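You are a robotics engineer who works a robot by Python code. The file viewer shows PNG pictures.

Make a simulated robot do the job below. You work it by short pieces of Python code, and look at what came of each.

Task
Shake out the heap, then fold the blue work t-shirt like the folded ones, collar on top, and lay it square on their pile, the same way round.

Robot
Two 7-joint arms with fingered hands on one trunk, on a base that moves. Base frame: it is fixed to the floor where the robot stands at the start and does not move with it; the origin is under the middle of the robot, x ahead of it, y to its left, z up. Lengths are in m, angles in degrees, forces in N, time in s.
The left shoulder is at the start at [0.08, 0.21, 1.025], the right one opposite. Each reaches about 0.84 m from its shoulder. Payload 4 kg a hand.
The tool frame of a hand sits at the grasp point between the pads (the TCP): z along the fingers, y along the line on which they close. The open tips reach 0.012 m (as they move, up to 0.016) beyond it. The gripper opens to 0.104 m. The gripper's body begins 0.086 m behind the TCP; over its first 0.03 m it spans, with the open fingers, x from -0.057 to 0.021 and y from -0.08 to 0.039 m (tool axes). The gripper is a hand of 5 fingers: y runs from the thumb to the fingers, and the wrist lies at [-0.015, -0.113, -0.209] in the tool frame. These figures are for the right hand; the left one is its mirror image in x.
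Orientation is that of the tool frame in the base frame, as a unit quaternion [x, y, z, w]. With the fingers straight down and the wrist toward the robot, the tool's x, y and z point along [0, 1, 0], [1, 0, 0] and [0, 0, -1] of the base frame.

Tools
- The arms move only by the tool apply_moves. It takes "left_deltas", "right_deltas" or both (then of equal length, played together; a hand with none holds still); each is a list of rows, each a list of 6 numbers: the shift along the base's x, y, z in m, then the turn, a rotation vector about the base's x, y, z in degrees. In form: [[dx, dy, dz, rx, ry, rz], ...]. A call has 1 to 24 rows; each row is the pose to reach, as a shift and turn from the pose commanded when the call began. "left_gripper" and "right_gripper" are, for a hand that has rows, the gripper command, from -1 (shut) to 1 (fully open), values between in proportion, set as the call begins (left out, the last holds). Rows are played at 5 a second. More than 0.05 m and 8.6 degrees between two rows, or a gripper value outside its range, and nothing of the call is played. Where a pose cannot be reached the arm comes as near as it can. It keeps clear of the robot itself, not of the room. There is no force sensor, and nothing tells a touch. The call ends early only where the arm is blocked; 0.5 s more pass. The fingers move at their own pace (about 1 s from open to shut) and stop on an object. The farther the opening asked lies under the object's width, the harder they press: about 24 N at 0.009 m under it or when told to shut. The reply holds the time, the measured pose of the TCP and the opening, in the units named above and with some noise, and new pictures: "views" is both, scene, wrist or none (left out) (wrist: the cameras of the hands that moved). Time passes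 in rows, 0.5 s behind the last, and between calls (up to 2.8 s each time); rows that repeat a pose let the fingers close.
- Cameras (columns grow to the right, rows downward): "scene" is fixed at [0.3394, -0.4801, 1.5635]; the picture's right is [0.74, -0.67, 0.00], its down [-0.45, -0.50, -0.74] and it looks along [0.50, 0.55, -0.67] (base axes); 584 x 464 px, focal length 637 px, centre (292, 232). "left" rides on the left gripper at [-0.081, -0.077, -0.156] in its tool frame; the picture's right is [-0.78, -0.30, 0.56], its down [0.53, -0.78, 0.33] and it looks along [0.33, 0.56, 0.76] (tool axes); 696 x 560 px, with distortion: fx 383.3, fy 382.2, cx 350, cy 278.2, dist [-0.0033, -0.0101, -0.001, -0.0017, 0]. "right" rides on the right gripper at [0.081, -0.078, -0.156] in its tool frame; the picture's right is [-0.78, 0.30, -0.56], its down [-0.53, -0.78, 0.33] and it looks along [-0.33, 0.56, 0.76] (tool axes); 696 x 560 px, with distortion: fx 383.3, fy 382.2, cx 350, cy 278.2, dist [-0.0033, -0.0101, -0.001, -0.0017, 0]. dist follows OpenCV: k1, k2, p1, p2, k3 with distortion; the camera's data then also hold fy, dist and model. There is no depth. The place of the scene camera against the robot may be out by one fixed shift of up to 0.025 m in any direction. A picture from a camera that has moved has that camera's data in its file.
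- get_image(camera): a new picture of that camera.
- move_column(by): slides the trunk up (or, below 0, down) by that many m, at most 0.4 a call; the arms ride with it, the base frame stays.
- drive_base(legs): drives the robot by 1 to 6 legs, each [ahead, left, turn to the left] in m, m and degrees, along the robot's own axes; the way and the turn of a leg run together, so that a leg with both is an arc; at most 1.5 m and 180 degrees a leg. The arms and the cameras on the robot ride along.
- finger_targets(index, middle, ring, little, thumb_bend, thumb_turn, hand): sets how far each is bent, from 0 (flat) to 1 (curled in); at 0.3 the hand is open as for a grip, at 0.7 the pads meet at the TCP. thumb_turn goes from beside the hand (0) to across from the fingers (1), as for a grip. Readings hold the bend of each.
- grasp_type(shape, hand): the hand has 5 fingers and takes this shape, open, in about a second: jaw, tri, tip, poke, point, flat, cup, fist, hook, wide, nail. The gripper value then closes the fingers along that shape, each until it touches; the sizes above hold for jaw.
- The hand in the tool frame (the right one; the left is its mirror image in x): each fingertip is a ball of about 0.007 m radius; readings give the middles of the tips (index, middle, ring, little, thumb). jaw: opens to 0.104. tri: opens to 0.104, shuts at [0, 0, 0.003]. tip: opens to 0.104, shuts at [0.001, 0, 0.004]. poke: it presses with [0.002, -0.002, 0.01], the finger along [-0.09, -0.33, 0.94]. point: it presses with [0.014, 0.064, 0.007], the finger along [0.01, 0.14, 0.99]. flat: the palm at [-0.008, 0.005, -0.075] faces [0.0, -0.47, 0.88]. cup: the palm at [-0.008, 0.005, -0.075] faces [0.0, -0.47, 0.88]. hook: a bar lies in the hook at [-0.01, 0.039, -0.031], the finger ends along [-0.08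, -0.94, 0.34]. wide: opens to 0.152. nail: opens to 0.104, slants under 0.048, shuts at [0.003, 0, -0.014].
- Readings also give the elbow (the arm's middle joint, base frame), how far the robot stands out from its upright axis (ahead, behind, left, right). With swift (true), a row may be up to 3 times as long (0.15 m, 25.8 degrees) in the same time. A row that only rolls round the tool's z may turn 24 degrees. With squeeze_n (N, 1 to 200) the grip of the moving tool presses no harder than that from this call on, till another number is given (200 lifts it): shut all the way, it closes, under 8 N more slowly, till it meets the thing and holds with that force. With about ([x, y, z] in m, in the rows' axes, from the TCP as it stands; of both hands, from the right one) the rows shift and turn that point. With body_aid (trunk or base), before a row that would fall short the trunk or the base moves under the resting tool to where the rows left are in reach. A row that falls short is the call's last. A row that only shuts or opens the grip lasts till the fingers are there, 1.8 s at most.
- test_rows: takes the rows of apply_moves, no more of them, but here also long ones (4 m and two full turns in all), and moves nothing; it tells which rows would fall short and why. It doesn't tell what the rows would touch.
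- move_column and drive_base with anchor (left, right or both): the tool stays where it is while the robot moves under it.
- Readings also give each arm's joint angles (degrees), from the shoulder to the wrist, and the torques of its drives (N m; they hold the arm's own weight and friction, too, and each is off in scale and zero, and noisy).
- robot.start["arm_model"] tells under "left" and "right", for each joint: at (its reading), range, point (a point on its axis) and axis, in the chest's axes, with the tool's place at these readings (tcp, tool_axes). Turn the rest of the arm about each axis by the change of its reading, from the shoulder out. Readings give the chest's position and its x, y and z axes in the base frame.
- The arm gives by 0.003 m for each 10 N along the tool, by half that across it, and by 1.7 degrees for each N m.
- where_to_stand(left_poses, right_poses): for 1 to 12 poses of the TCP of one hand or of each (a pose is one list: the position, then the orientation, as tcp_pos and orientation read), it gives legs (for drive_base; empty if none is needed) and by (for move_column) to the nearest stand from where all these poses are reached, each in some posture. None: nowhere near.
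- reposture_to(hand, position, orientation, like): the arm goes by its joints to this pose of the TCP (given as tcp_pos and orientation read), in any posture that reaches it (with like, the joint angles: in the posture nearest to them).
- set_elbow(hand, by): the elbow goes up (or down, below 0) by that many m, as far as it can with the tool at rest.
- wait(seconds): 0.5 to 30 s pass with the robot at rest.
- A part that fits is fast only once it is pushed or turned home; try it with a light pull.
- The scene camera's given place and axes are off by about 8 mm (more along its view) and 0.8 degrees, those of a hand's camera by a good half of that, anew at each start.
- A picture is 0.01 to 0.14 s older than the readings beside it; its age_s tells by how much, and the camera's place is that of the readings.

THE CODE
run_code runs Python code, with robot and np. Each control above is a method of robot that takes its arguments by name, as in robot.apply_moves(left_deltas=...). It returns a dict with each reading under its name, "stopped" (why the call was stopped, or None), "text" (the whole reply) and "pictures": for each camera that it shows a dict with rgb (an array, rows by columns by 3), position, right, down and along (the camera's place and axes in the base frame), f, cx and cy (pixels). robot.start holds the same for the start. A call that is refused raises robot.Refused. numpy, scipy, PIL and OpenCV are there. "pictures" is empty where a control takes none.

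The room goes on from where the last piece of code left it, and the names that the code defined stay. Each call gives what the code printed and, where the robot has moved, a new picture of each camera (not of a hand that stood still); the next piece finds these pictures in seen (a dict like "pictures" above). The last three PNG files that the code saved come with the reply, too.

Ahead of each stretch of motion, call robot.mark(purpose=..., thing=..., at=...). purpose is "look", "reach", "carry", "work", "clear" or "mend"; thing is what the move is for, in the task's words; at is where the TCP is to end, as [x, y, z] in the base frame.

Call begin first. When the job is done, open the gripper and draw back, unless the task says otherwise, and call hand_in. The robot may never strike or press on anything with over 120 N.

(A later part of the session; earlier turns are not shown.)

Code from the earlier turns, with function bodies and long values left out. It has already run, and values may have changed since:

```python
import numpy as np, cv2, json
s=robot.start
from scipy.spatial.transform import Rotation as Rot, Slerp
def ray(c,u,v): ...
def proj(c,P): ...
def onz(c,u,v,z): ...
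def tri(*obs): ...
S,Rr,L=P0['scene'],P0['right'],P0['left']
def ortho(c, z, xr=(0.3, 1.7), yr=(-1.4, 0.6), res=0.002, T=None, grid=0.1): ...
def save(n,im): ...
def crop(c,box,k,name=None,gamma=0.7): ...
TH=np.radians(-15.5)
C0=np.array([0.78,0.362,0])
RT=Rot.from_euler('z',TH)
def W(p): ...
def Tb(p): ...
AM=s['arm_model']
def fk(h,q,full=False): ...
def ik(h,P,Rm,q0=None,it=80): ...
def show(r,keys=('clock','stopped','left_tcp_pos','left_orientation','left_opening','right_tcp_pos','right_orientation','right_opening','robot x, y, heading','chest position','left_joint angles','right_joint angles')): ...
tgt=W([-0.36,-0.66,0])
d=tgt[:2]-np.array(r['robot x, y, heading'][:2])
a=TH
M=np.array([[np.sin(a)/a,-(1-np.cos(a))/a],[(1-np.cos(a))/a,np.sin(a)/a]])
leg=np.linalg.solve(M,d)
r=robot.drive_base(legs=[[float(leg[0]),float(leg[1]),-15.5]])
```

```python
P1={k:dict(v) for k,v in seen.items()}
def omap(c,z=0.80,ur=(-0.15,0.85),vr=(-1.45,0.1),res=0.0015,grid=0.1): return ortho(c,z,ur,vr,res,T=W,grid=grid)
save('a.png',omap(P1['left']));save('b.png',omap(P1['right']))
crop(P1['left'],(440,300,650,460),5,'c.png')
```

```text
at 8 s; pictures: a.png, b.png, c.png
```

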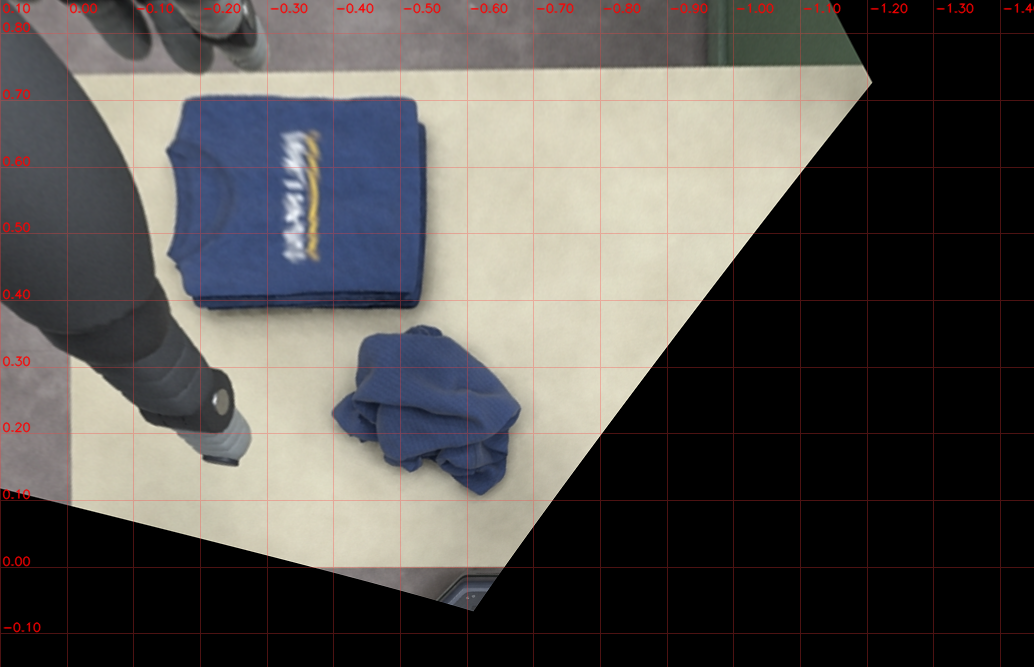

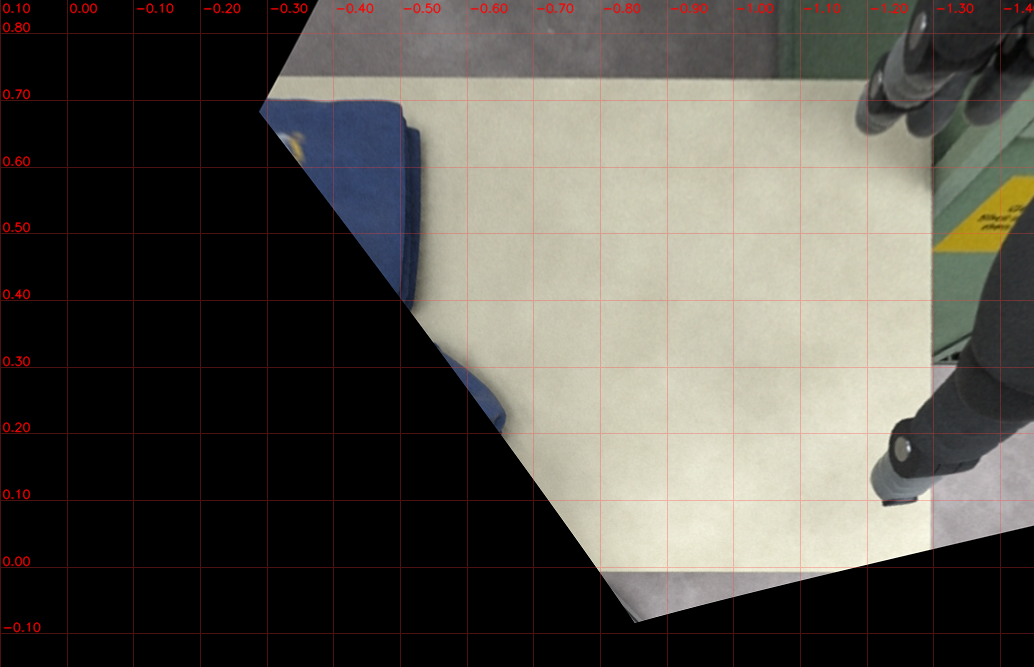

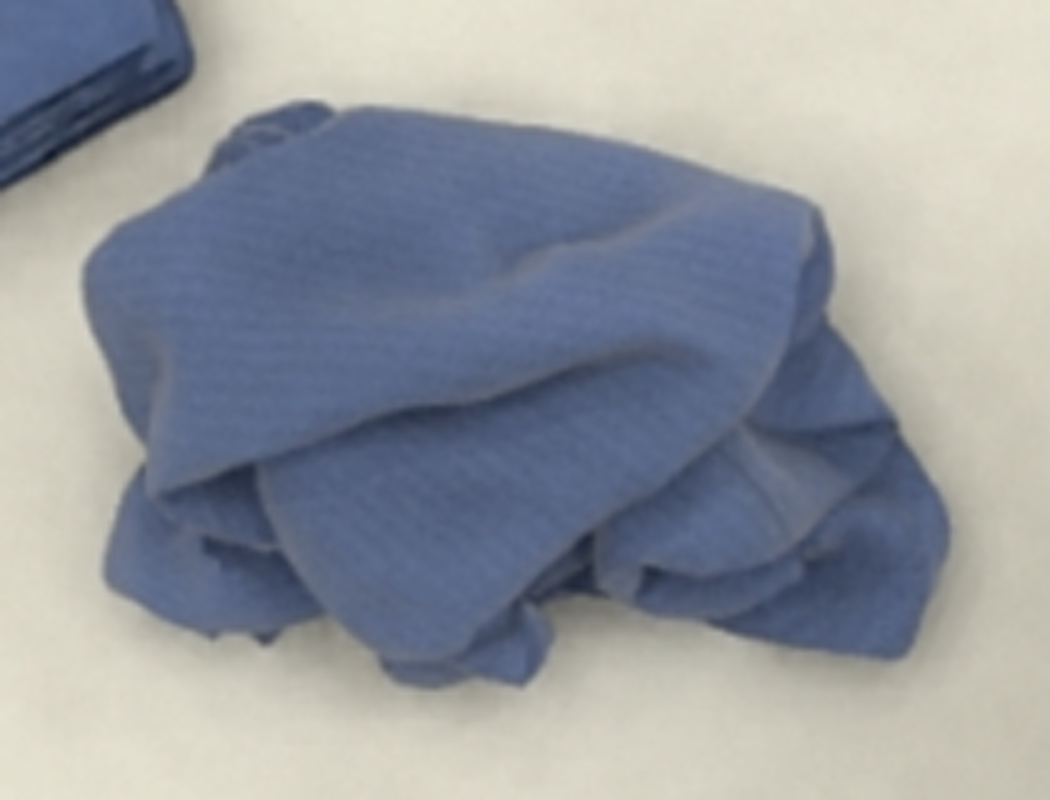

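```python
L1,R1,S1=P1['left'],P1['right'],P1['scene']
def tt(*o):
    p,e=tri(*o);return Tb(p),e
print('ridge corner',tt((S,415,276),(L1,471,399),(Rr,279,65)))
print('band right end',tt((S,500,411),(L1,602,342),(Rr,363,207)))
print('band left',tt((S,387,341),(L1,528,430),(Rr,252,140)))
print('seam start',tt((S,443,394),(L1,586,386),(Rr,320,193)))
print('top',tt((S,466,264),(L1,458,354),(Rr,321,56)))
print('pile corners',tt((S,406,184),(L1,352,381),(L,355,73)),tt((S,523,304),(L1,471,309)),tt((L1,418,213),(R1,110,72),(Rr,412,68)),tt((L1,315,287),(S,522,148)))
print('table corners',tt((S,168.5,201),(L,300.5,320)),Tb(onz(R1,391,300,0.8)))
for u,v in [(535,505),(450,462),(360,408),(355,170),(287,115)]: print('fence foot',Tb(onz(R1,u,v,0)))
print('scene cam',Tb(S['position']))

# ---------- motion helpers (table frame) ----------
DOWN=Rot.from_matrix(np.array([[0,1,0],[1,0,0],[0,0,-1.]]).T)
def ori(yaw=0,tilt=0,roll=0):
    """table-frame orientation: roll about the fingers, tilt fingers forward, then yaw to the left"""
    return Rot.from_euler('z',yaw,degrees=True)*Rot.from_euler('y',-tilt,degrees=True)*DOWN*Rot.from_euler('z',roll,degrees=True)
last=r
CMD={}
def sync(r,hands=('left','right')):
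    for h in hands: CMD[h]=(Tb(r[h+'_tcp_pos']),RT.inv()*Rot.from_quat(r[h+'_orientation']))
sync(r)
from scipy.interpolate import PchipInterpolator
def path(h,wps,n,ease=True,start=None):
    """wps: list of (pos,rot[,time share]); smooth path of n rows"""
    p0,r0=start or CMD[h]
    ps=[p0];rs=[r0];ts=[0]
    for w in wps:
        p=np.array(w[0],float);q=w[1] if len(w)>1 and w[1] is not None else rs[-1]
        d=max(np.linalg.norm(p-ps[-1])/0.05,np.degrees((q*rs[-1].inv()).magnitude())/8.6,1e-3)
        ts.append(w[2] if len(w)>2 else ts[-1]+d);ps.append(p);rs.append(q)
    ts=np.array(ts,float)/ts[-1]
    t=np.arange(1,n+1)/n
    if ease: t=0.6*t+0.4*(3*t**2-2*t**3)
    t=np.clip(t,0,1)
    P=PchipInterpolator(ts,np.array(ps))(t) if len(ps)>2 else ps[0]+np.outer(t,ps[1]-ps[0])
    Q=Slerp(ts,Rot.concatenate(rs))(t)
    return [(P[i],Q[i]) for i in range(n)]
def okp(h,pp,dl=0.047,da=8.3):
    prev=CMD[h]
    for p,q in pp:
        if np.linalg.norm(p-prev[0])>dl or np.degrees((q*prev[1].inv()).magnitude())>da: return False
        prev=(p,q)
    return True
def rows(h,pp):
    p0,r0=CMD[h]
    return [list(map(float,np.r_[RT.apply(p-p0),RT.apply((q*r0.inv()).as_rotvec(degrees=True))])) for p,q in pp]
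def plan(left=None,right=None,n=1,dl=0.047,da=8.3,ease=True):
    w={k:v for k,v in (('left',left),('right',right)) if v is not None}
    while True:
        pp={h:path(h,w[h],n,ease) for h in w}
        if all(okp(h,pp[h],dl,da) for h in w): return pp
        n+=1
def test(pp):
    n=len(next(iter(pp.values())));idx=list(range(n)) if n<=24 else sorted(set(np.linspace(0,n-1,24).round().astype(int)))
    t=robot.test_rows(**{h+'_deltas':rows(h,[pp[h][i] for i in idx]) for h in pp});print(n,'rows:',t['text'][:900]);return t
def state(r=None):
    r=r or last
    for h in ('left','right'):
        print(h,'tcp',Tb(r[h+'_tcp_pos']),'cmd',CMD[h][0],'open',r[h+'_opening'],'q',r[h+'_joint angles'])
    print('chest',Tb(r['chest position']),'clock',r['clock'],'stopped',r['stopped'])
def play(pp,lg=None,rg=None,**kw):
    global last
    n=len(next(iter(pp.values())));k=int(np.ceil(n/24));cuts=np.linspace(0,n,k+1).round().astype(int)
    for a,b in zip(cuts[:-1],cuts[1:]):
        args={h+'_deltas':rows(h,pp[h][a:b]) for h in pp}
        if lg is not None and a==0: args['left_gripper']=lg
        if rg is not None and a==0: args['right_gripper']=rg
        last=robot.apply_moves(**args,**kw)
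        for h in pp: CMD[h]=pp[h][b-1]
        if last['stopped']:
            print('STOPPED',last['text'][:700]);sync(last,list(pp));return False
    return True
def mark(p,thing,at): robot.mark(purpose=p,thing=thing,at=[round(float(x),3) for x in W(at)])
def grip(o): return float(np.clip(2*o/0.104-1,-1,1))
state()
```

```text
ridge corner (array([ 0.2259, -0.4545,  0.9189]), [0.0083, 0.0048, 0.0061])
band right end (array([ 0.2205, -0.6609,  0.8736]), [0.0092, 0.0119, 0.0086])
band left (array([ 0.1555, -0.5006,  0.8665]), [0.0086, 0.0063, 0.0073])
seam start (array([ 0.1748, -0.607 ,  0.8718]), [0.0072, 0.0103, 0.007])
top (array([ 0.3   , -0.4701,  0.9244]), [0.0078, 0.0056, 0.0059])
pile corners (array([ 0.38  , -0.2145,  0.8693]), [0.0028, 0.0164, 0.0153]) (array([ 0.3802, -0.5237,  0.8648]), [0.0017, 0.0017]) (array([ 0.661 , -0.5254,  0.8402]), [0.0041, 0.0065, 0.0051]) (array([ 0.639 , -0.2207,  0.8736]), [0.0016, 0.0016])
table corners (array([ 0.0011, -0.001 ,  0.807 ]), [0.0069, 0.0069]) [ 0.6167 -1.3076  0.8   ]
fence foot [ 0.5672 -3.142   0.    ]
fence foot [ 0.5609 -2.4199  0.    ]
fence foot [ 0.5895 -1.8048  0.    ]
fence foot [ 1.8683 -1.3043  0.    ]
fence foot [ 1.872  -0.8102  0.    ]
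scene cam [-0.1995 -0.9292  1.5635]
left tcp [ 0.1708 -0.5385  1.413 ] cmd [ 0.1708 -0.5385  1.413 ] open 0.1036 q [-38.7, 102.2, 33.7, 75.3, -62.6, -115.7, -24.2]
right tcp [ 0.1434 -0.9296  1.3844] cmd [ 0.1434 -0.9296  1.3844] open 0.1036 q [44.1, 98.2, -35.0, 85.5, 67.3, -115.6, 29.3]
chest [-0.3533 -0.6619  1.3248] clock 7.5 stopped None
at 8 s; pictures: none, as the robot has not moved
```

```python
pp=plan(left=[([0.18,-0.55,1.01],ori())])
test(pp)
mark('reach','the heap',[0.18,-0.55,1.01])
play(pp);state()
```

```text
11 rows: every row is in reach
left fingertips at the last pose, as now bent (base frame): [[0.859, -0.235, 1.008], [0.865, -0.219, 1.007], [0.87, -0.203, 1.011], [0.871, -0.187, 1.03], [0.748, -0.198, 1.009]]
left tcp [ 0.1784 -0.5479  1.0107] cmd [ 0.18 -0.55  1.01] open 0.1036 q [-64.3, 54.0, 80.6, 98.1, -37.9, -69.0, -27.7]
right tcp [ 0.1426 -0.9288  1.3845] cmd [ 0.1434 -0.9296  1.3844] open 0.1036 q [44.0, 98.3, -35.1, 85.3, 67.3, -115.5, 29.2]
chest [-0.3546 -0.6612  1.3239] clock 10.8 stopped None
at 11 s; pictures: scene, left
```

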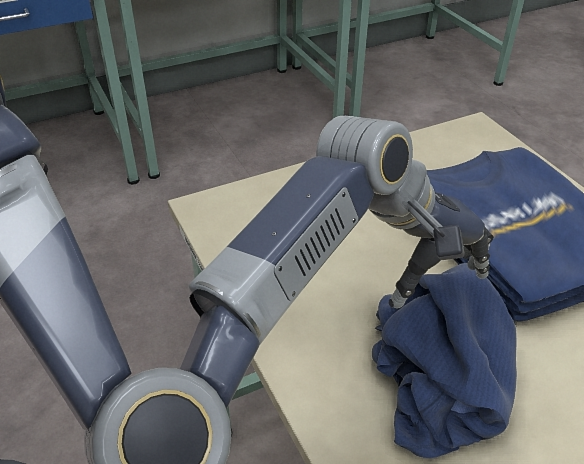

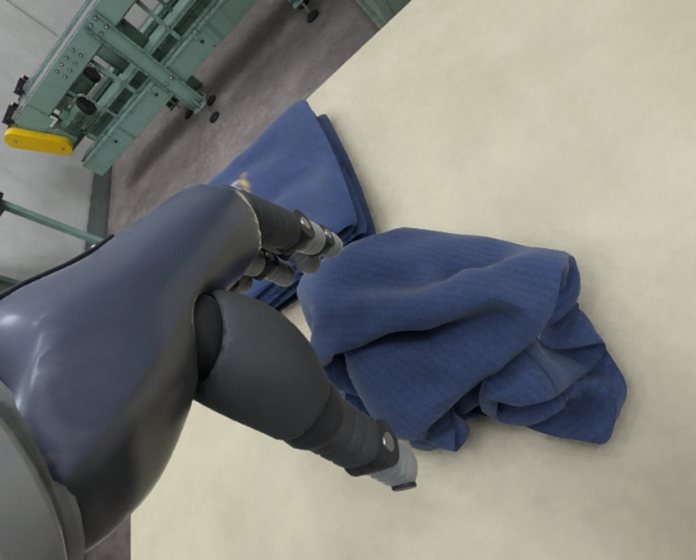

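```python
P2={k:dict(v) for k,v in seen.items()}
def enh(c,box,k,name,lo=20,hi=150,n=1):
    im=c['rgb'][box[1]:box[3],box[0]:box[2]].astype(float)
    im=np.clip((im-lo)/(hi-lo),0,1)**0.8*255
    im=cv2.resize(im.astype(np.uint8),None,fx=k,fy=k,interpolation=cv2.INTER_CUBIC)
    st=20 if k>=3 else 50
    for x in range((box[0]//st+1)*st,box[2],st):
        X=int((x-box[0]+0.5)*k);cv2.line(im,(X,0),(X,6),(255,0,0),1);cv2.putText(im,str(x),(X-10,17),0,0.35,(255,0,0),1,cv2.LINE_AA)
    for y in range((box[1]//st+1)*st,box[3],st):
        Y=int((y-box[1]+0.5)*k);cv2.line(im,(0,Y),(6,Y),(255,0,0),1);cv2.putText(im,str(y),(8,Y+4),0,0.35,(255,0,0),1,cv2.LINE_AA)
    save(name,im)
def avg(cam,n=4):
    ps=[robot.get_image(camera=cam)['pictures'][cam] for i in range(n)]
    c=dict(ps[-1]);c['rgb']=np.mean([p['rgb'] for p in ps],0).round().astype(np.uint8);return c
t=robot.get_image(camera='left');print(t['text'][:300])
enh(P2['left'],(290,210,640,470),4,'a.png')
```

```text
taken
at 11 s; pictures: a.png
```

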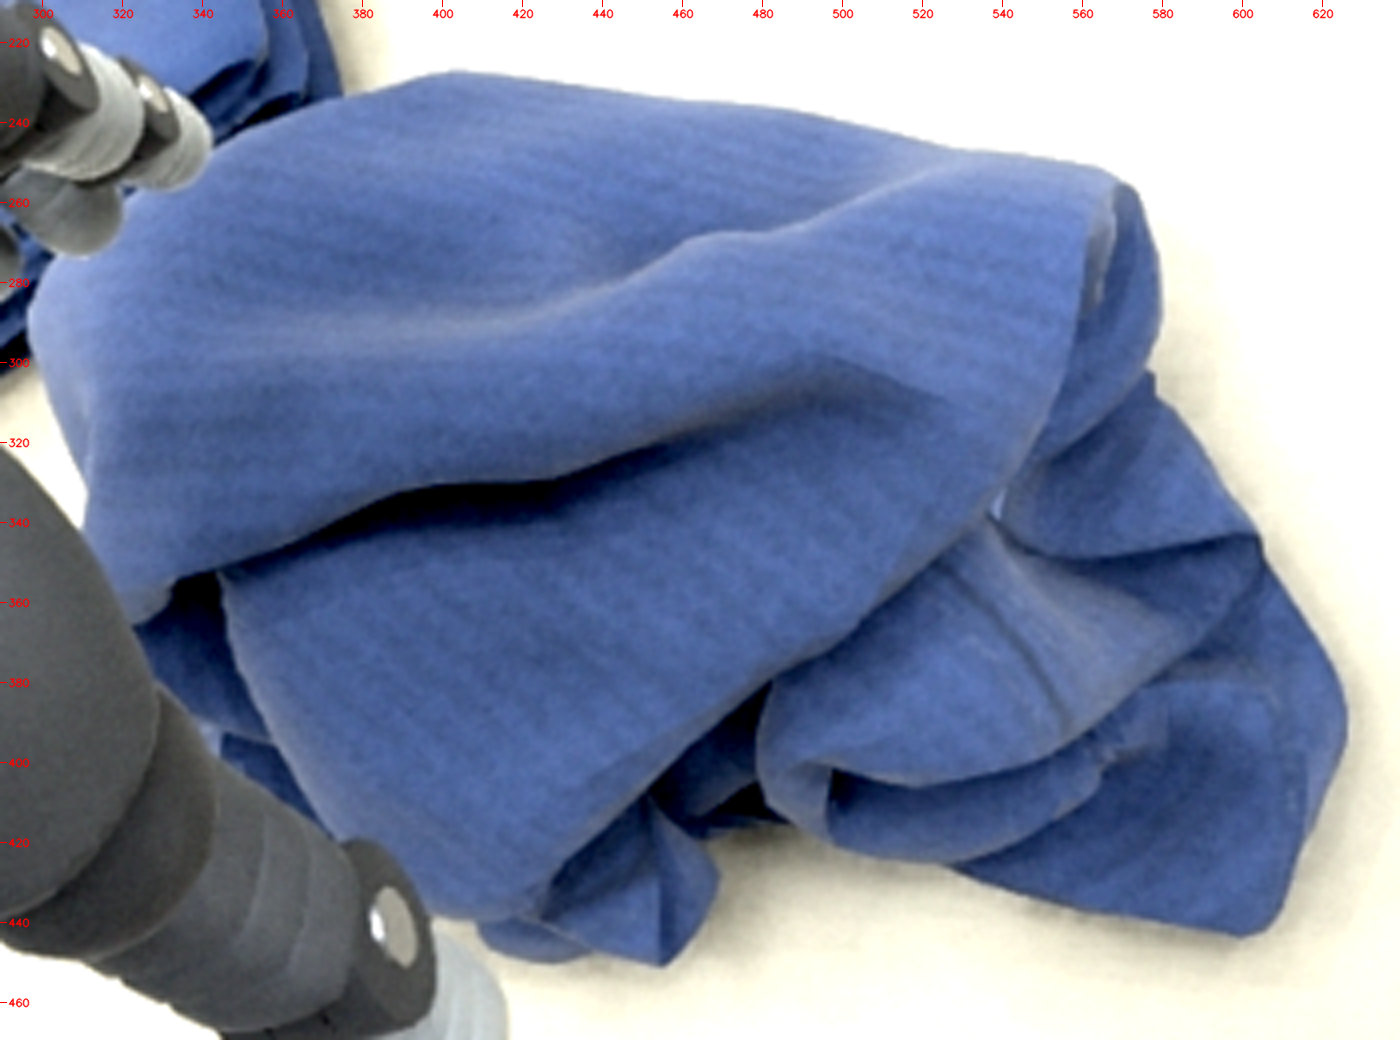

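```python
A=avg('left',8);B=avg('scene',8)
enh(A,(400,240,640,460),6,'a.png',lo=25,hi=120)
enh(B,(365,310,525,464),7,'b.png',lo=25,hi=130)
```

```text
at 11 s; pictures: a.png, b.png
```

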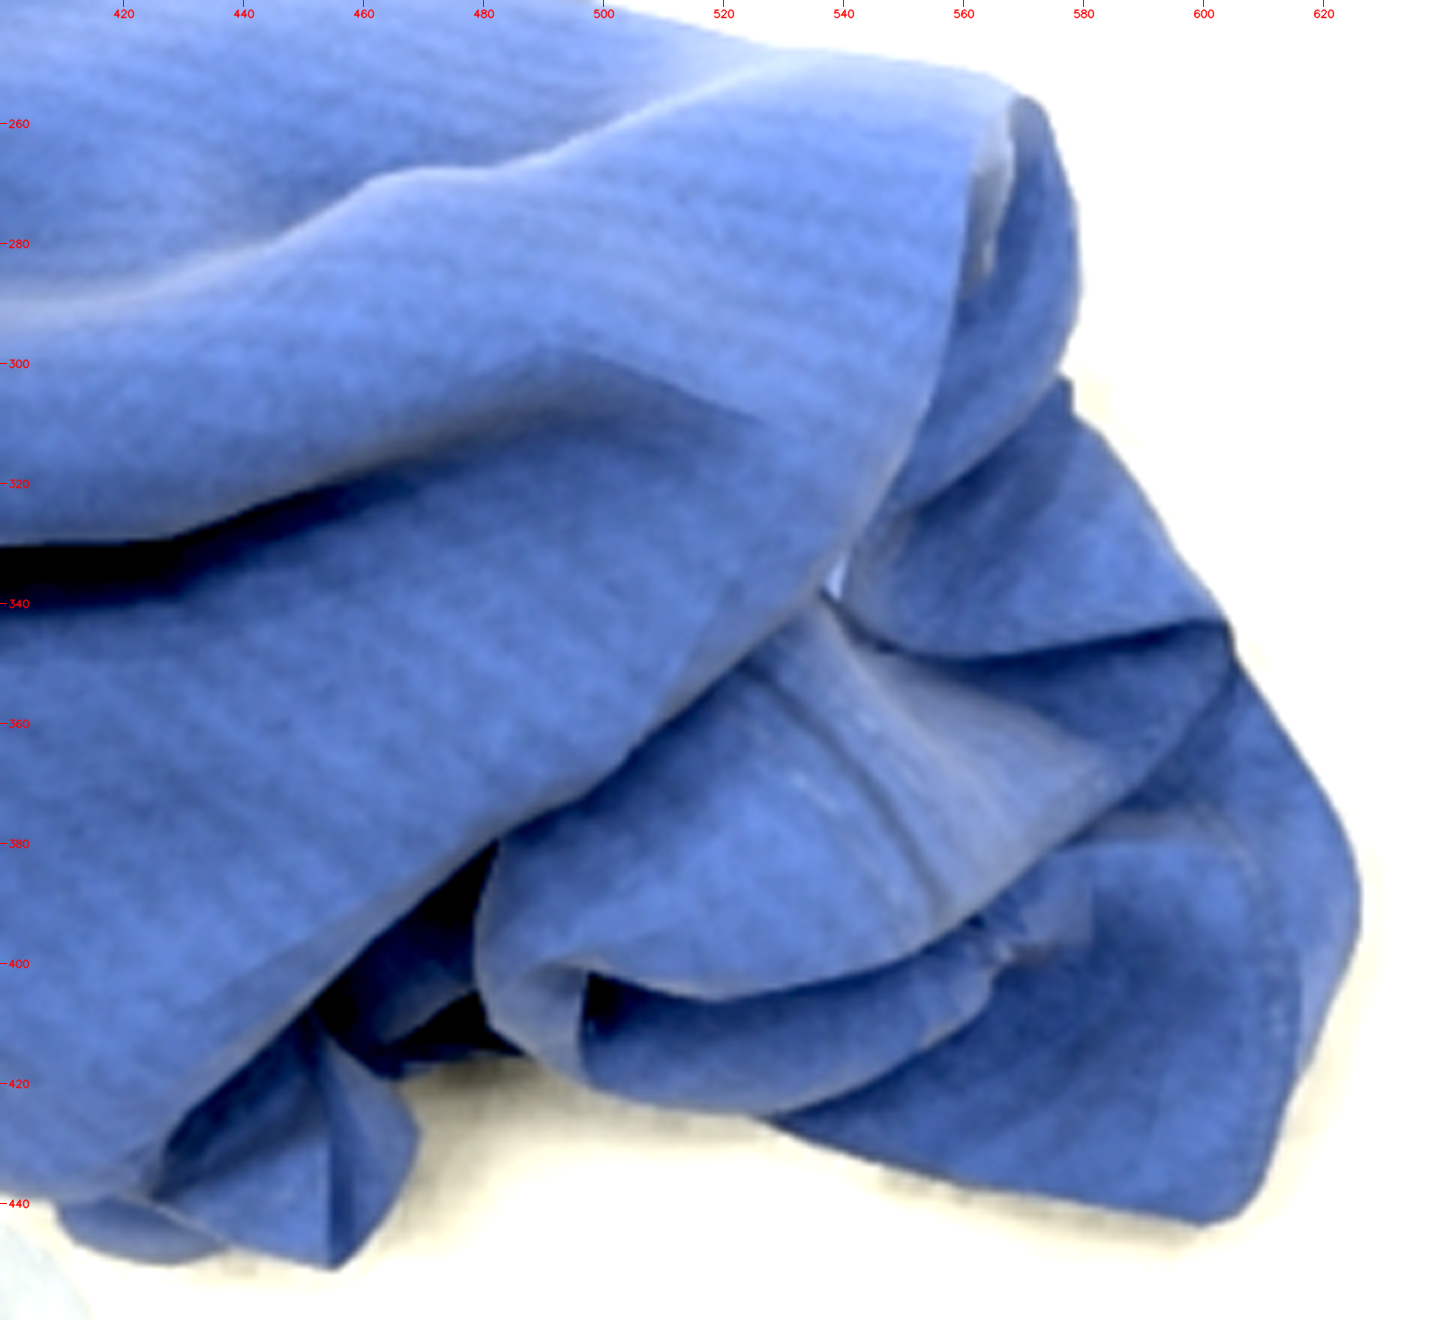

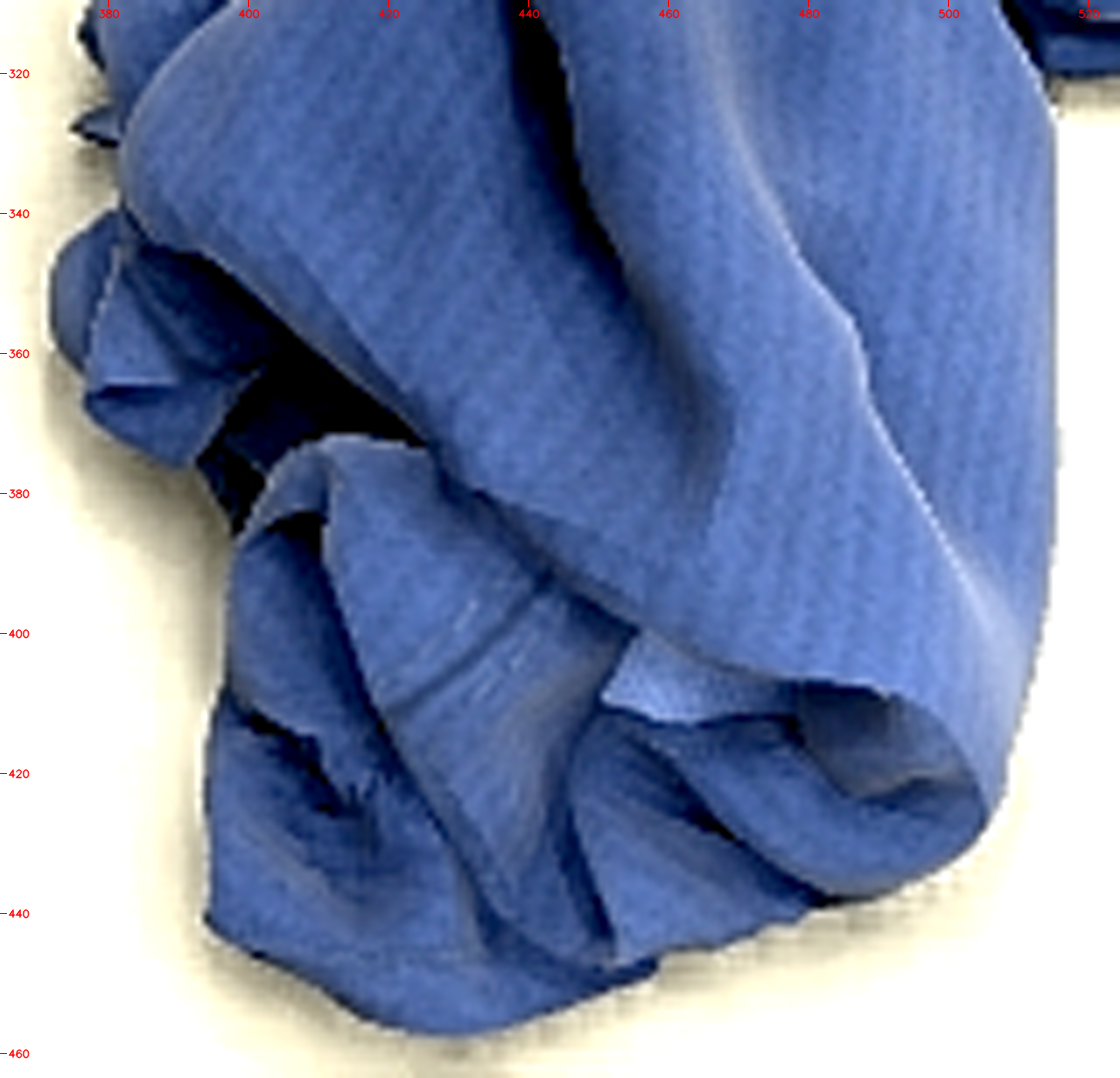

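```python
L2=A
def tips(r,h):
    R=Rot.from_quat(r[h+'_orientation']);return R.apply(np.array(r[h+'_fingertips']))+np.array(r[h+'_tcp_pos'])
print(proj(L2,tips(last,'left')),proj(S,tips(last,'left')))
print('seam end',tt((L2,555,392),(S,421,411)),tt((L2,555,392),(Rr,299,215)),tt((L2,555,392),(L1,597,407)))
print('seam start',tt((L2,522,349),(S,442,393)),tt((L2,522,349),(Rr,319,195)),tt((L2,522,349),(L1,585,388)))
print('edge left',tt((L2,497,402),(S,411,382),(Rr,288,187)))
print('edge right',tt((L2,603,344),(S,451,447),(Rr,321,240)))
print('low corner',tt((L2,604,443),(S,395,441),(Rr,274,245),(L1,620,431)))
im=L2['rgb'].copy();im=cv2.resize(im,None,fx=2,fy=2,interpolation=cv2.INTER_CUBIC)
for p in proj(L2,tips(last,'left')): cv2.circle(im,tuple((p*2+0.5).astype(int)),3,(255,0,0),-1)
save('a.png',im[380:1060,460:940])
im=cv2.resize(B['rgb'],None,fx=5,fy=5,interpolation=cv2.INTER_CUBIC)
for p in proj(S,tips(last,'left')): cv2.circle(im,tuple((p*5+2).astype(int)),3,(255,0,0),-1)
save('b.png',im[1100:1650,1850:2550])
```

```text
[[331.5488 255.6665]
 [311.3718 271.3945]
 [285.0023 283.5197]
 [244.5197 291.3077]
 [398.0875 475.1422]] [[478.0454 281.2668]
 [469.3212 273.0401]
 [461.5348 261.358 ]
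 [454.3646 243.4881]
 [392.9171 311.6172]]
seam end (array([ 0.1407, -0.6087,  0.8721]), [0.0023, 0.0023]) (array([ 0.1483, -0.6063,  0.8314]), [0.0013, 0.0013]) (array([ 0.1452, -0.6112,  0.8621]), [0.0021, 0.0021])
seam start (array([ 0.1709, -0.6065,  0.8885]), [0.0023, 0.0023]) (array([ 0.1825, -0.6042,  0.8515]), [0.0008, 0.0008]) (array([ 0.171 , -0.6115,  0.9007]), [0.0031, 0.0031])
edge left (array([ 0.1537, -0.5669,  0.8573]), [0.0033, 0.0083, 0.0069])
edge right (array([ 0.1633, -0.6506,  0.8219]), [0.0057, 0.0068, 0.0065])
low corner (array([ 0.1049, -0.6138,  0.8173]), [0.0035, 0.0103, 0.0091, 0.0073])
at 11 s; pictures: a.png, b.png
```

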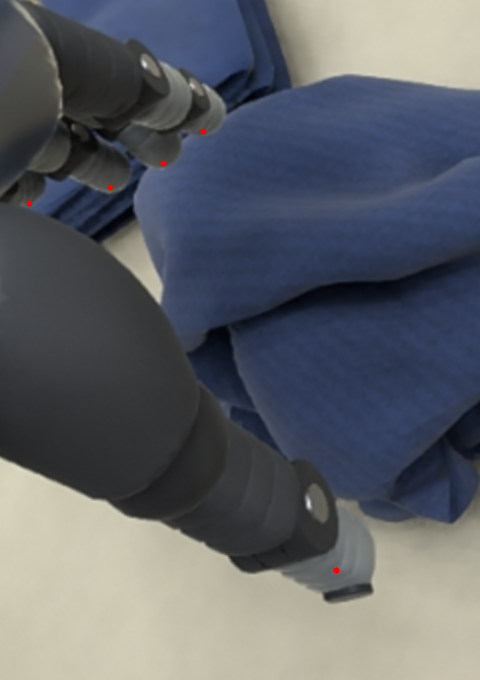

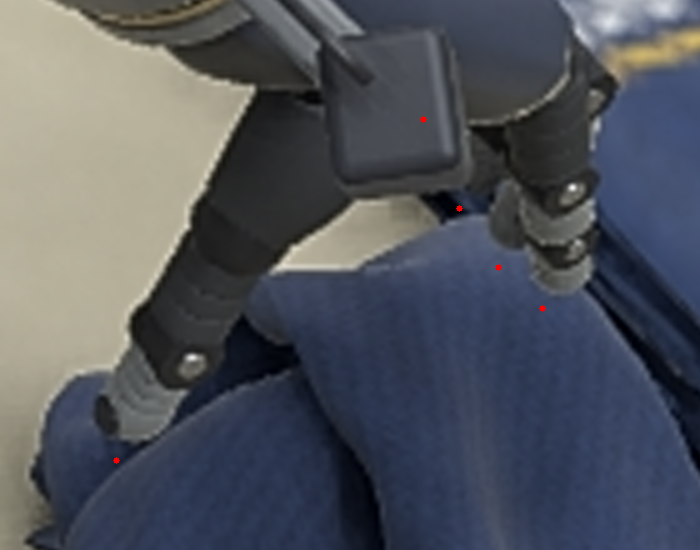

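```python
def z6(c,box,k,name,pts=None):
    im=crop(c,box,k,gamma=0.7).copy()
    st=10
    for x in range((box[0]//st+1)*st,box[2],st):
        X=int((x-box[0]+0.5)*k);cv2.line(im,(X,0),(X,6),(255,0,0),1)
        if x%20==0: cv2.putText(im,str(x),(X-10,17),0,0.35,(255,0,0),1,cv2.LINE_AA)
    for y in range((box[1]//st+1)*st,box[3],st):
        Y=int((y-box[1]+0.5)*k);cv2.line(im,(0,Y),(6,Y),(255,0,0),1)
        if y%20==0: cv2.putText(im,str(y),(8,Y+4),0,0.35,(255,0,0),1,cv2.LINE_AA)
    for p in (pts if pts is not None else []):
        cv2.circle(im,(int((p[0]-box[0]+0.5)*k),int((p[1]-box[1]+0.5)*k)),int(p[2]*k) if len(p)>2 else 3,(255,0,0),1,cv2.LINE_AA)
    if name: save(name,im)
    return im
def tipc(c,r,h):
    T=tips(r,h);uv=proj(c,T);d=(T-c['position'])@c['along'];return np.c_[uv,0.007*c['f']/d]
a1=z6(L2,(230,200,350,310),5,None,tipc(L2,last,'left'));a2=z6(L2,(340,410,460,520),5,None,tipc(L2,last,'left'))
b1=z6(Rr,(350,210,470,320),5,None,tipc(Rr,s,'right'));b2=z6(Rr,(260,420,380,530),5,None,tipc(Rr,s,'right'))
save('a.png',np.vstack([np.hstack([a1,a2]),np.hstack([b1,b2])]))
c1=z6(S,(0,130,130,220),5,None,tipc(S,s,'left'));c2=z6(S,(290,360,420,450),5,None,tipc(S,s,'right'))
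save('b.png',np.hstack([c1,c2]))
```

```text
at 11 s; pictures: a.png, b.png
```

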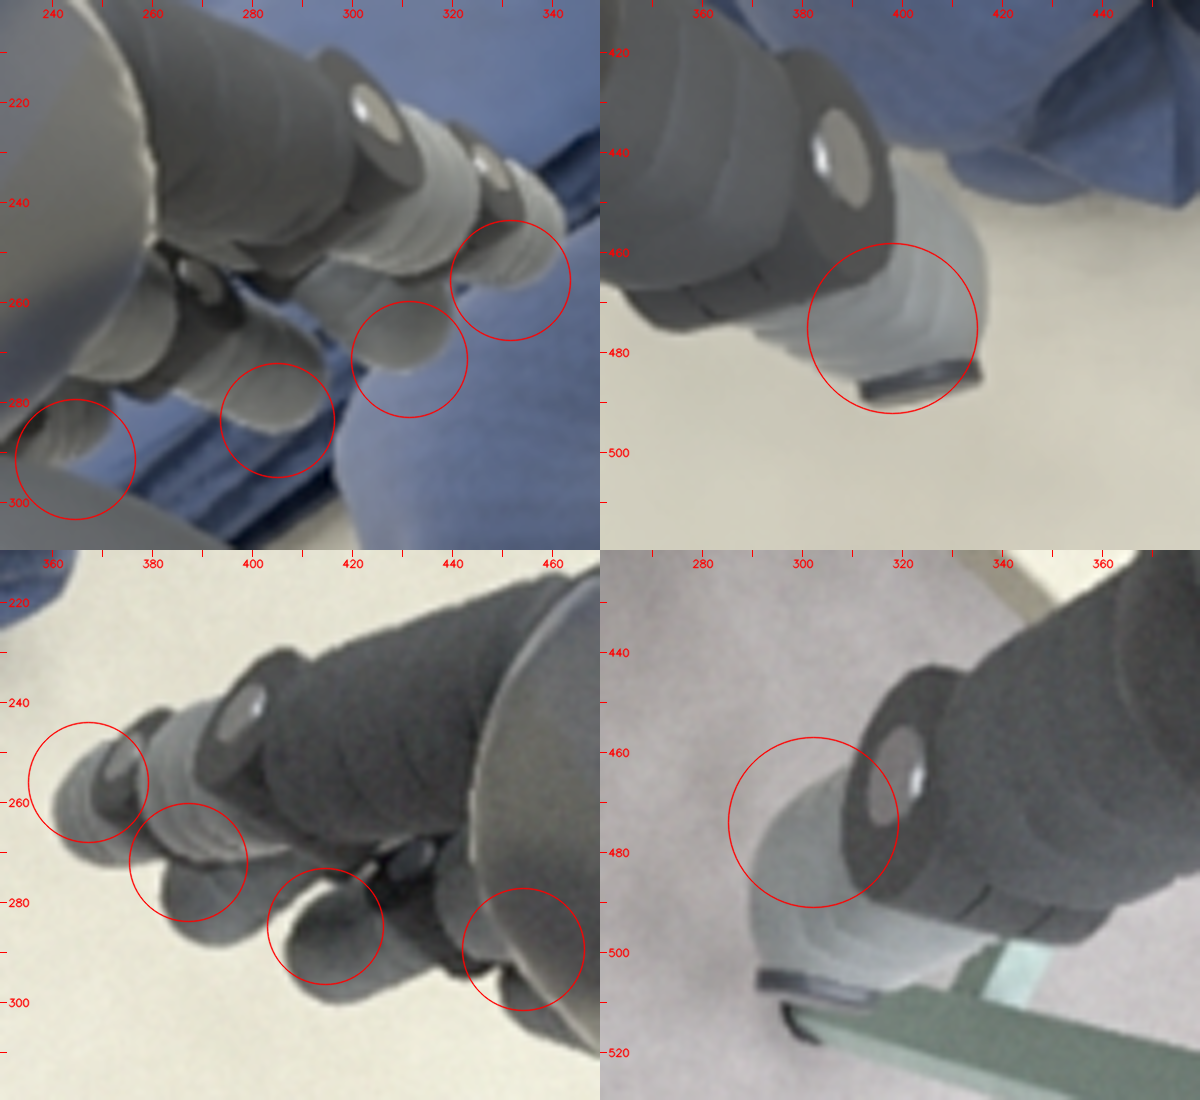

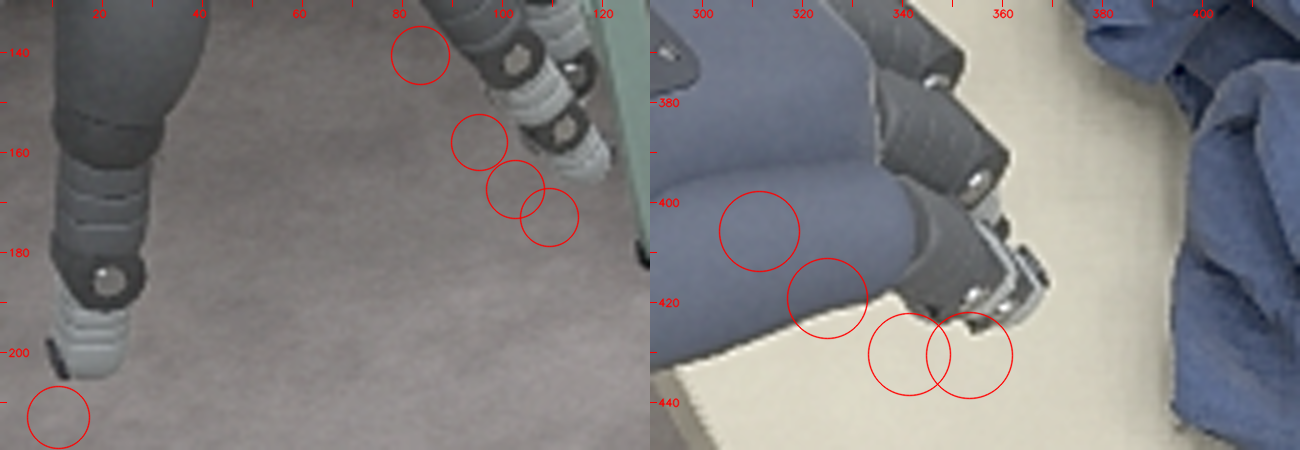

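```python
from scipy.optimize import least_squares
from scipy.ndimage import map_coordinates, gaussian_filter
CAL={k:np.zeros(6) for k in ('scene','left','right')}
def fix(c,k,x=None,dr=None):
    x=CAL[k] if x is None else x
    Rm=np.array([c['right'],c['down'],c['along']]).T
    U,_,Vt=np.linalg.svd(Rm);Rm=U@Vt
    p=np.array(c['position'])+Rm@x[:3];Rm=Rm@Rot.from_rotvec(x[3:]).as_matrix()
    if dr is not None and k!='scene':
        Rz=Rot.from_euler('z',dr[2]).as_matrix();o=np.array([0.26,-0.18,0]);p=Rz@(p-o)+o+np.array([dr[0],dr[1],0]);Rm=Rz@Rm
    o=dict(c);o.update(position=p,right=Rm[:,0],down=Rm[:,1],along=Rm[:,2]);return o
def edgepts(c,A,Bp,inside,n=60,w=9):
    g=gaussian_filter(c['rgb'].astype(float),(0.6,0.6,0));lum=g[...,:2].mean(2);out=[]
    for t in np.linspace(0.02,0.98,n):
        P=A+(Bp-A)*t;p,p2,pi=proj(c,[P,P+(Bp-A)*0.01,P+inside*0.02])
        if not(w+2<p[0]<lum.shape[1]-w-2 and w+2<p[1]<lum.shape[0]-w-2): continue
        d=(p2-p)/np.linalg.norm(p2-p);nn=np.array([-d[1],d[0]]);nn*=np.sign(nn@(pi-p))
        ss=np.arange(-w,w+.01,0.25);q=p+np.outer(ss,nn);pr=map_coordinates(lum,[q[:,1],q[:,0]],order=1)
        top=pr[-6:].mean()
        col=g[int(q[-1,1]),int(q[-1,0])]
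        if top<150 or col[2]>col[0]-8 or pr.min()>top-30: continue
        i=len(pr)-1
        while i>0 and pr[i]>top-14: i-=1
        lo=pr[max(i-8,0)];mid=(lo+top)/2
        j=min(i+4,len(pr)-1)
        while j>0 and pr[j]>mid: j-=1
        if j<2 or j>len(pr)-8: continue
        sj=ss[j]+0.25*(mid-pr[j])/(pr[j+1]-pr[j]+1e-6);out.append(p+nn*sj)
    return np.array(out)
def rect(t):
    R=Rot.from_euler('z',t[2]);return R.apply([[0,0,0],[t[3],0,0],[t[3],-t[4],0],[0,-t[4],0]])+np.array([t[0],t[1],t[5]])
t0=np.array([0.78,0.362,TH,0.74,1.30,0.80])
views=[('scene',S1,0),('left',L,0),('right',Rr,0),('left',L1,1),('right',R1,1),('left',L2,1)]
E=[]
K=rect(t0);cen=K.mean(0)
for vi,(k,c,st) in enumerate(views):
    for e in range(4):
        A_,B_=K[e],K[(e+1)%4];ins=cen-(A_+B_)/2;ins/=np.linalg.norm(ins)
        pts=edgepts(c,A_,B_,ins,w=12 if vi!=5 else 16)
        if len(pts)>3: E.append((vi,e,pts))
print([(a,b,len(c)) for a,b,c in E])
hover=last
TIPS=[('left',L,tips(s,'left')[[0,1,2,4]],[(331,245),(308.5,262),(283.5,274.5),(401,469)]),
('right',Rr,tips(s,'right')[[0,1,2,4]],[(371.5,261),(393.5,277),(418,288.5),(306,492.5)]),
('scene',S,tips(s,'left')[[0,4]],[(116,160),(16.5,199.5)]),('scene',S,tips(hover,'left')[[0,4]],[(482,273),(396,302.4)])]
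PTS=[[(0,421,411),(5,555,392),(2,299,215),(3,597,407)],[(0,442,393),(5,522,349),(2,319,195),(3,585,388)],[(0,415,276),(3,471,399),(2,279,65)],
[(0,422,170),(1,346,69),(3,333,365)],[(0,484,151),(1,341,25),(3,315,312)],[(3,418,213),(4,110,72),(2,412,68),(5,306,99)],[(1,469,364),(0,223,437)],[(2,448,77),(3,345,61),(4,306,12),(5,312,15)]]
ix={'scene':0,'left':6,'right':12}
def res(x,det=False):
    t=x[18:24];K=rect(t);out=[]
    cs=[fix(c,k,x[ix[k]:ix[k]+6],x[24:27] if st else None) for k,c,st in views]
    for vi,e,pts in E:
        c=cs[vi];n=np.cross(K[e]-c['position'],K[(e+1)%4]-c['position']);n/=np.linalg.norm(n)
        rr=np.array([ray(c,*p)[1]@n for p in pts])*c['f'];out.append(rr/np.sqrt(len(pts)/4))
        if det: print('edge',vi,e,np.median(rr).round(2),rr.std().round(2))
    for k,c,T,uv in TIPS:
        rr=(proj(fix(c,k,x[ix[k]:ix[k]+6]),T)-np.array(uv)).ravel();out.append(rr/2.5)
        if det: print('tips',k,rr.round(1))
    for ob in PTS:
        p,_=tri(*[(cs[i],u,v) for i,u,v in ob]);rr=np.concatenate([proj(cs[i],p)[0]-(u,v) for i,u,v in ob]);out.append(rr/1.5)
        if det: print('pt',Tb(p),rr.round(1))
    sg=np.r_[[0.015]*3,[0.012]*3,([0.004]*3+[0.007]*3)*2]
    out.append(x[:18]/sg);out.append(x[24:27]/[0.004,0.004,0.005])
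    return np.concatenate(out)
sol=least_squares(res,np.r_[np.zeros(18),t0,0,0,0],loss='soft_l1',x_scale=0.01,max_nfev=25)
res(sol.x,True);print(sol.x[:18].reshape(3,6),sol.x[18:24],np.degrees(sol.x[20]),sol.x[24:])
```

```text
[(0, 0, 56), (0, 1, 5), (0, 3, 25), (1, 0, 50), (1, 1, 5), (1, 3, 24), (2, 1, 20), (2, 3, 33), (3, 0, 18), (3, 1, 37), (3, 3, 9), (4, 1, 40), (4, 2, 39), (4, 3, 14), (5, 0, 5), (5, 1, 10)]
edge 0 0 -1.02 4.97
edge 0 1 -0.13 0.05
edge 0 3 -0.17 0.17
edge 1 0 -0.5 1.85
edge 1 1 -0.2 0.07
edge 1 3 0.0 0.11
edge 2 1 -0.11 0.06
edge 2 3 0.09 0.15
edge 3 0 -0.19 2.46
edge 3 1 0.22 0.31
edge 3 3 -0.11 0.11
edge 4 1 0.0 0.16
edge 4 2 -0.69 2.34
edge 4 3 0.16 0.07
edge 5 0 -0.51 3.31
edge 5 1 -0.08 0.62
tips left [-0.3  0.8  1.8  0.3 -0.1  0.5 -1.1 -0.4]
tips right [ 0.   0.6 -1.8  0.8  1.4  2.4  0.3 -5.7]
tips scene [-1.7  1.3 -0.4 -0.3]
tips scene [ 0.  -0.   0.5 -0.5]
pt [ 0.144  -0.6012  0.8405] [-0.1  0.9 -0.2 -0.5  0.1 -1.   0.2  0.3]
pt [ 0.1737 -0.6007  0.8628] [ 0.6 -0.1  3.4  1.1  0.3  0.  -1.7  0.2]
pt [ 0.2242 -0.45    0.9131] [-1.1  0.1  0.3 -1.  -0.1 -0.6]
pt [ 0.4407 -0.1712  0.8437] [-0.4  0.8  1.5 -0.6 -1.7  0.3]
pt [ 0.5944 -0.1661  0.8379] [ 0.7  0.9 -0.1 -0.5 -0.6  0.7]
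pt [ 0.6565 -0.5206  0.8425] [ 0.3 -0.9  1.   2.4 -0.2 -2.5 -0.   0.9]
pt [ 0.0359 -0.0292 -0.0071] [ 0.2  0.4  0.4 -0.3]
pt [ 2.8401 -0.5158 -0.0094] [ 0.3 -0.2 -0.1 -0.3 -0.3 -0.2  0.6  0.4]
[[-0.0011  0.0174  0.0001  0.007  -0.0048 -0.009 ]
 [ 0.0018  0.0049  0.0053 -0.0018 -0.0051  0.0098]
 [-0.0029 -0.0027  0.0036  0.0033  0.003  -0.0035]] [ 0.7777  0.3689 -0.2676  0.7405  1.2992  0.7971] -15.329859694610338 [-0.0002  0.0009  0.0015]
at 11 s; pictures: none, as the robot has not moved
```

```python
x=sol.x;K=rect(x[18:24]);cen=K.mean(0);E=[]
for vi,(k,c,st) in enumerate(views):
    cf=fix(c,k,x[ix[k]:ix[k]+6],x[24:27] if st else None)
    for e in range(4):
        A_,B_=K[e],K[(e+1)%4];ins=cen-(A_+B_)/2;ins/=np.linalg.norm(ins)
        pts=edgepts(cf,A_,B_,ins,w=5)
        if len(pts)>3:
            n=np.cross(A_-cf['position'],B_-cf['position']);n/=np.linalg.norm(n)
            rr=np.array([ray(cf,*p)[1]@n for p in pts])*cf['f'];pts=pts[np.abs(rr-np.median(rr))<1.2]
            if len(pts)>3:E.append((vi,e,pts))
sol=least_squares(res,x,loss='soft_l1',x_scale=0.01,max_nfev=25);x=sol.x
res(x,True);print(x[:18].reshape(3,6),x[18:24],np.degrees(x[20]),x[24:])
for k in ix: CAL[k]=x[ix[k]:ix[k]+6].copy()
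def reframe(c0,th):
    global C0,RT,TH
    old={h:(W(CMD[h][0]),RT*CMD[h][1]) for h in CMD}
    C0=np.array([c0[0],c0[1],0]);TH=th;RT=Rot.from_euler('z',th)
    for h in old: CMD[h]=(Tb(old[h][0]),RT.inv()*old[h][1])
reframe(x[18:20],x[20]);ZT=float(x[23])
def cam(k,n=4): return fix(avg(k,n),k)
cs=[fix(c,k) for k,c,st in views]
for ob in PTS[:2]: print(tt(*[(cs[i],u,v) for i,u,v in ob]))
print('edge left',tt((cs[5],497,402),(cs[0],411,382),(cs[2],288,187)))
print('edge right',tt((cs[5],603,344),(cs[0],451,447),(cs[2],321,240)))
print('low corner',tt((cs[5],604,443),(cs[0],395,441),(cs[2],274,245)))
save('a.png',omap(cs[3],z=0.843,ur=(0.3,0.75),vr=(-0.6,-0.1),res=0.0006,grid=0.05))
```

```text
edge 0 0 0.14 0.1
edge 0 1 -0.04 0.06
edge 0 3 -0.14 0.14
edge 1 0 -0.18 0.09
edge 1 1 -0.12 0.05
edge 1 3 -0.02 0.11
edge 2 1 -0.04 0.05
edge 2 3 0.14 0.09
edge 3 0 0.13 0.06
edge 3 1 0.03 0.31
edge 3 3 -0.04 0.11
edge 4 1 0.0 0.06
edge 4 2 -0.01 0.16
edge 4 3 0.1 0.08
edge 5 0 -0.0 0.04
edge 5 1 0.13 0.09
tips left [-0.3  0.6  1.7  0.2 -0.1  0.4 -0.9 -0.2]
tips right [ 0.   0.6 -1.8  0.8  1.4  2.4 -0.  -5.5]
tips scene [-1.5  1.1 -0.2 -0.4]
tips scene [ 0.2  0.   0.8 -0.4]
pt [ 0.1437 -0.6015  0.8406] [-0.2  0.8 -0.1 -0.5  0.1 -0.8  0.1  0.3]
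pt [ 0.1733 -0.601   0.863 ] [ 0.5 -0.2  3.4  1.1  0.4  0.1 -1.7  0.1]
pt [ 0.2238 -0.4503  0.913 ] [-1.2  0.1  0.3 -1.1  0.  -0.5]
pt [ 0.4409 -0.1714  0.8428] [-0.6  0.6  1.7 -0.5 -1.7  0.1]
pt [ 0.5949 -0.1664  0.8367] [ 0.5  0.7  0.1 -0.4 -0.6  0.5]
pt [ 0.6557 -0.521   0.8423] [ 0.3 -0.8  0.9  2.1 -0.1 -2.3 -0.   1. ]
pt [ 0.0387 -0.0254 -0.0217] [ 0.2  0.4  0.4 -0.3]
pt [ 2.8329 -0.5163 -0.0073] [ 0.4 -0.1 -0.2 -0.2 -0.2 -0.2  0.4  0.5]
[[-0.0034  0.015   0.0002  0.0037 -0.0023 -0.0096]
 [ 0.0017  0.005   0.0056 -0.0018 -0.0046  0.01  ]
 [-0.003  -0.0027  0.0039  0.0032  0.0033 -0.0047]] [ 0.7769  0.3686 -0.2669  0.7392  1.3014  0.798 ] -15.291556843657066 [-0.0006  0.0005  0.0017]
(array([ 0.1468, -0.6082,  0.8402]), [0.0015, 0.0005, 0.0011, 0.001])
(array([ 0.1764, -0.6079,  0.8627]), [0.0013, 0.0023, 0.0012, 0.0029])
edge left (array([ 0.155 , -0.5712,  0.8519]), [0.0009, 0.0009, 0.0016])
edge right (array([ 0.1655, -0.6545,  0.8144]), [0.0013, 0.0012, 0.0006])
low corner (array([ 0.1065, -0.6151,  0.8085]), [0.0013, 0.0016, 0.0014])
at 11 s; pictures: a.png
```

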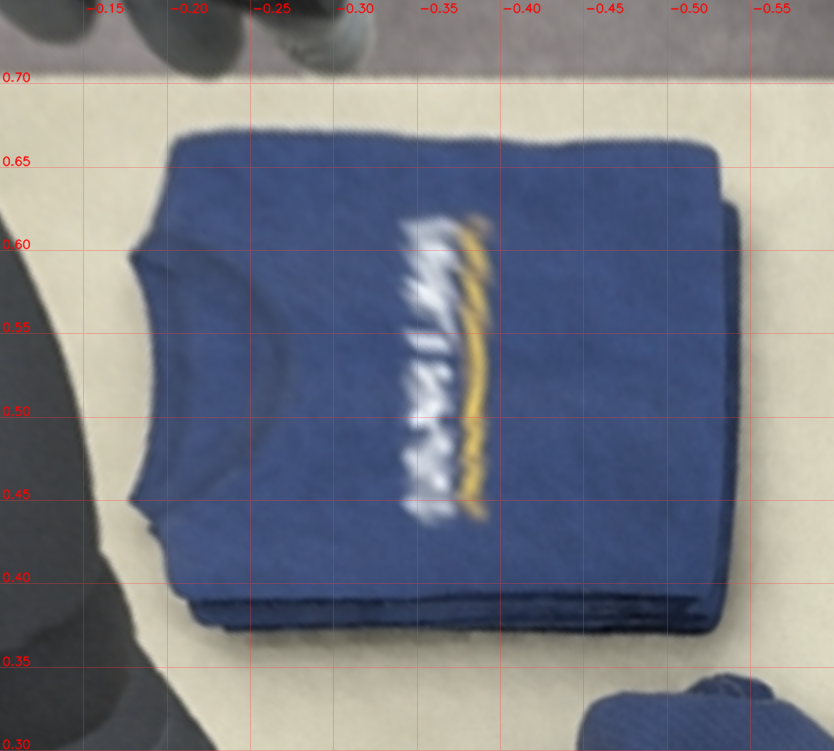

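```python
o=ori(0,22);g=np.array([0.147,-0.611,0.830]);zt=o.apply([0,0,1])
pp=plan(left=[(g-zt*0.06,o),(g,o)],n=9)
test(pp)
mark('reach','the heap',g)
play(pp,lg=grip(0.042));state()
```

```text
9 rows: every row is in reach
left fingertips at the last pose, as now bent (base frame): [[0.807, -0.277, 0.85], [0.813, -0.261, 0.849], [0.817, -0.245, 0.853], [0.812, -0.228, 0.869], [0.704, -0.243, 0.807]]
left tcp [ 0.1447 -0.6087  0.8308] cmd [ 0.147 -0.611  0.83 ] open 0.0426 q [-100.1, 34.0, 114.2, 79.6, -10.8, -9.6, -24.3]
right tcp [ 0.144  -0.935   1.3845] cmd [ 0.1448 -0.9357  1.3844] open 0.1036 q [44.0, 98.2, -35.1, 85.4, 67.2, -115.4, 29.2]
chest [-0.3527 -0.6655  1.3245] clock 13.1 stopped None
at 13 s; pictures: scene, left
```

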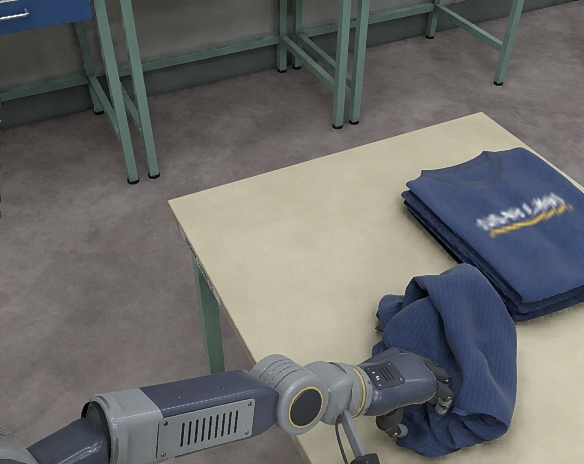

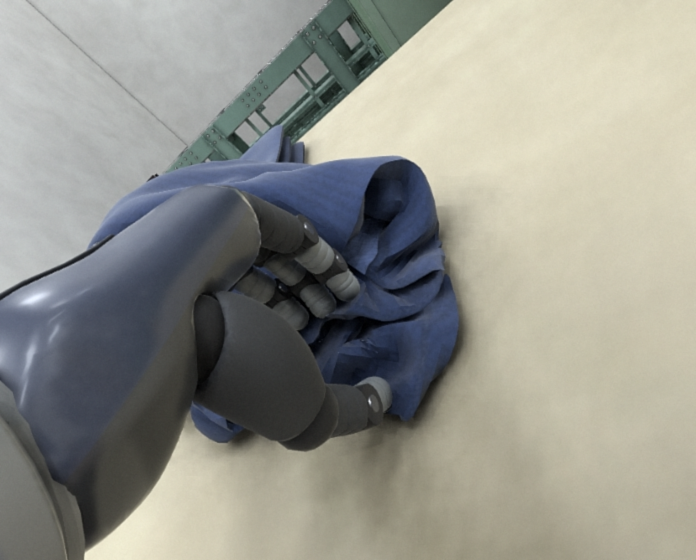

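```python
def hold(hs,n=1): return {h:[CMD[h]]*n for h in hs}
play(hold(['left']),lg=-1);state();print(last['left_fingertips'],last['left_bend'])
z6(seen['left'],(250,230,470,430),5,'a.png');
```

```text
left tcp [ 0.1445 -0.6085  0.8311] cmd [ 0.147 -0.611  0.83 ] open 0.0291 q [-100.1, 33.9, 114.2, 79.6, -10.8, -9.7, -24.3]
right tcp [ 0.1439 -0.9349  1.3845] cmd [ 0.1448 -0.9357  1.3844] open 0.1036 q [44.0, 98.2, -35.1, 85.3, 67.2, -115.4, 29.2]
chest [-0.3529 -0.6655  1.3245] clock 14.1 stopped None
[[-0.0066, 0.0202, 0.0042], [0.011, 0.0197, 0.0041], [0.0274, 0.02, 0.0], [0.0431, 0.0218, -0.0116], [-0.0014, -0.0216, 0.0032]] [0.6, 0.6, 0.6, 0.6, 0.58, 1.0]
at 14 s; pictures: scene, left, a.png
```

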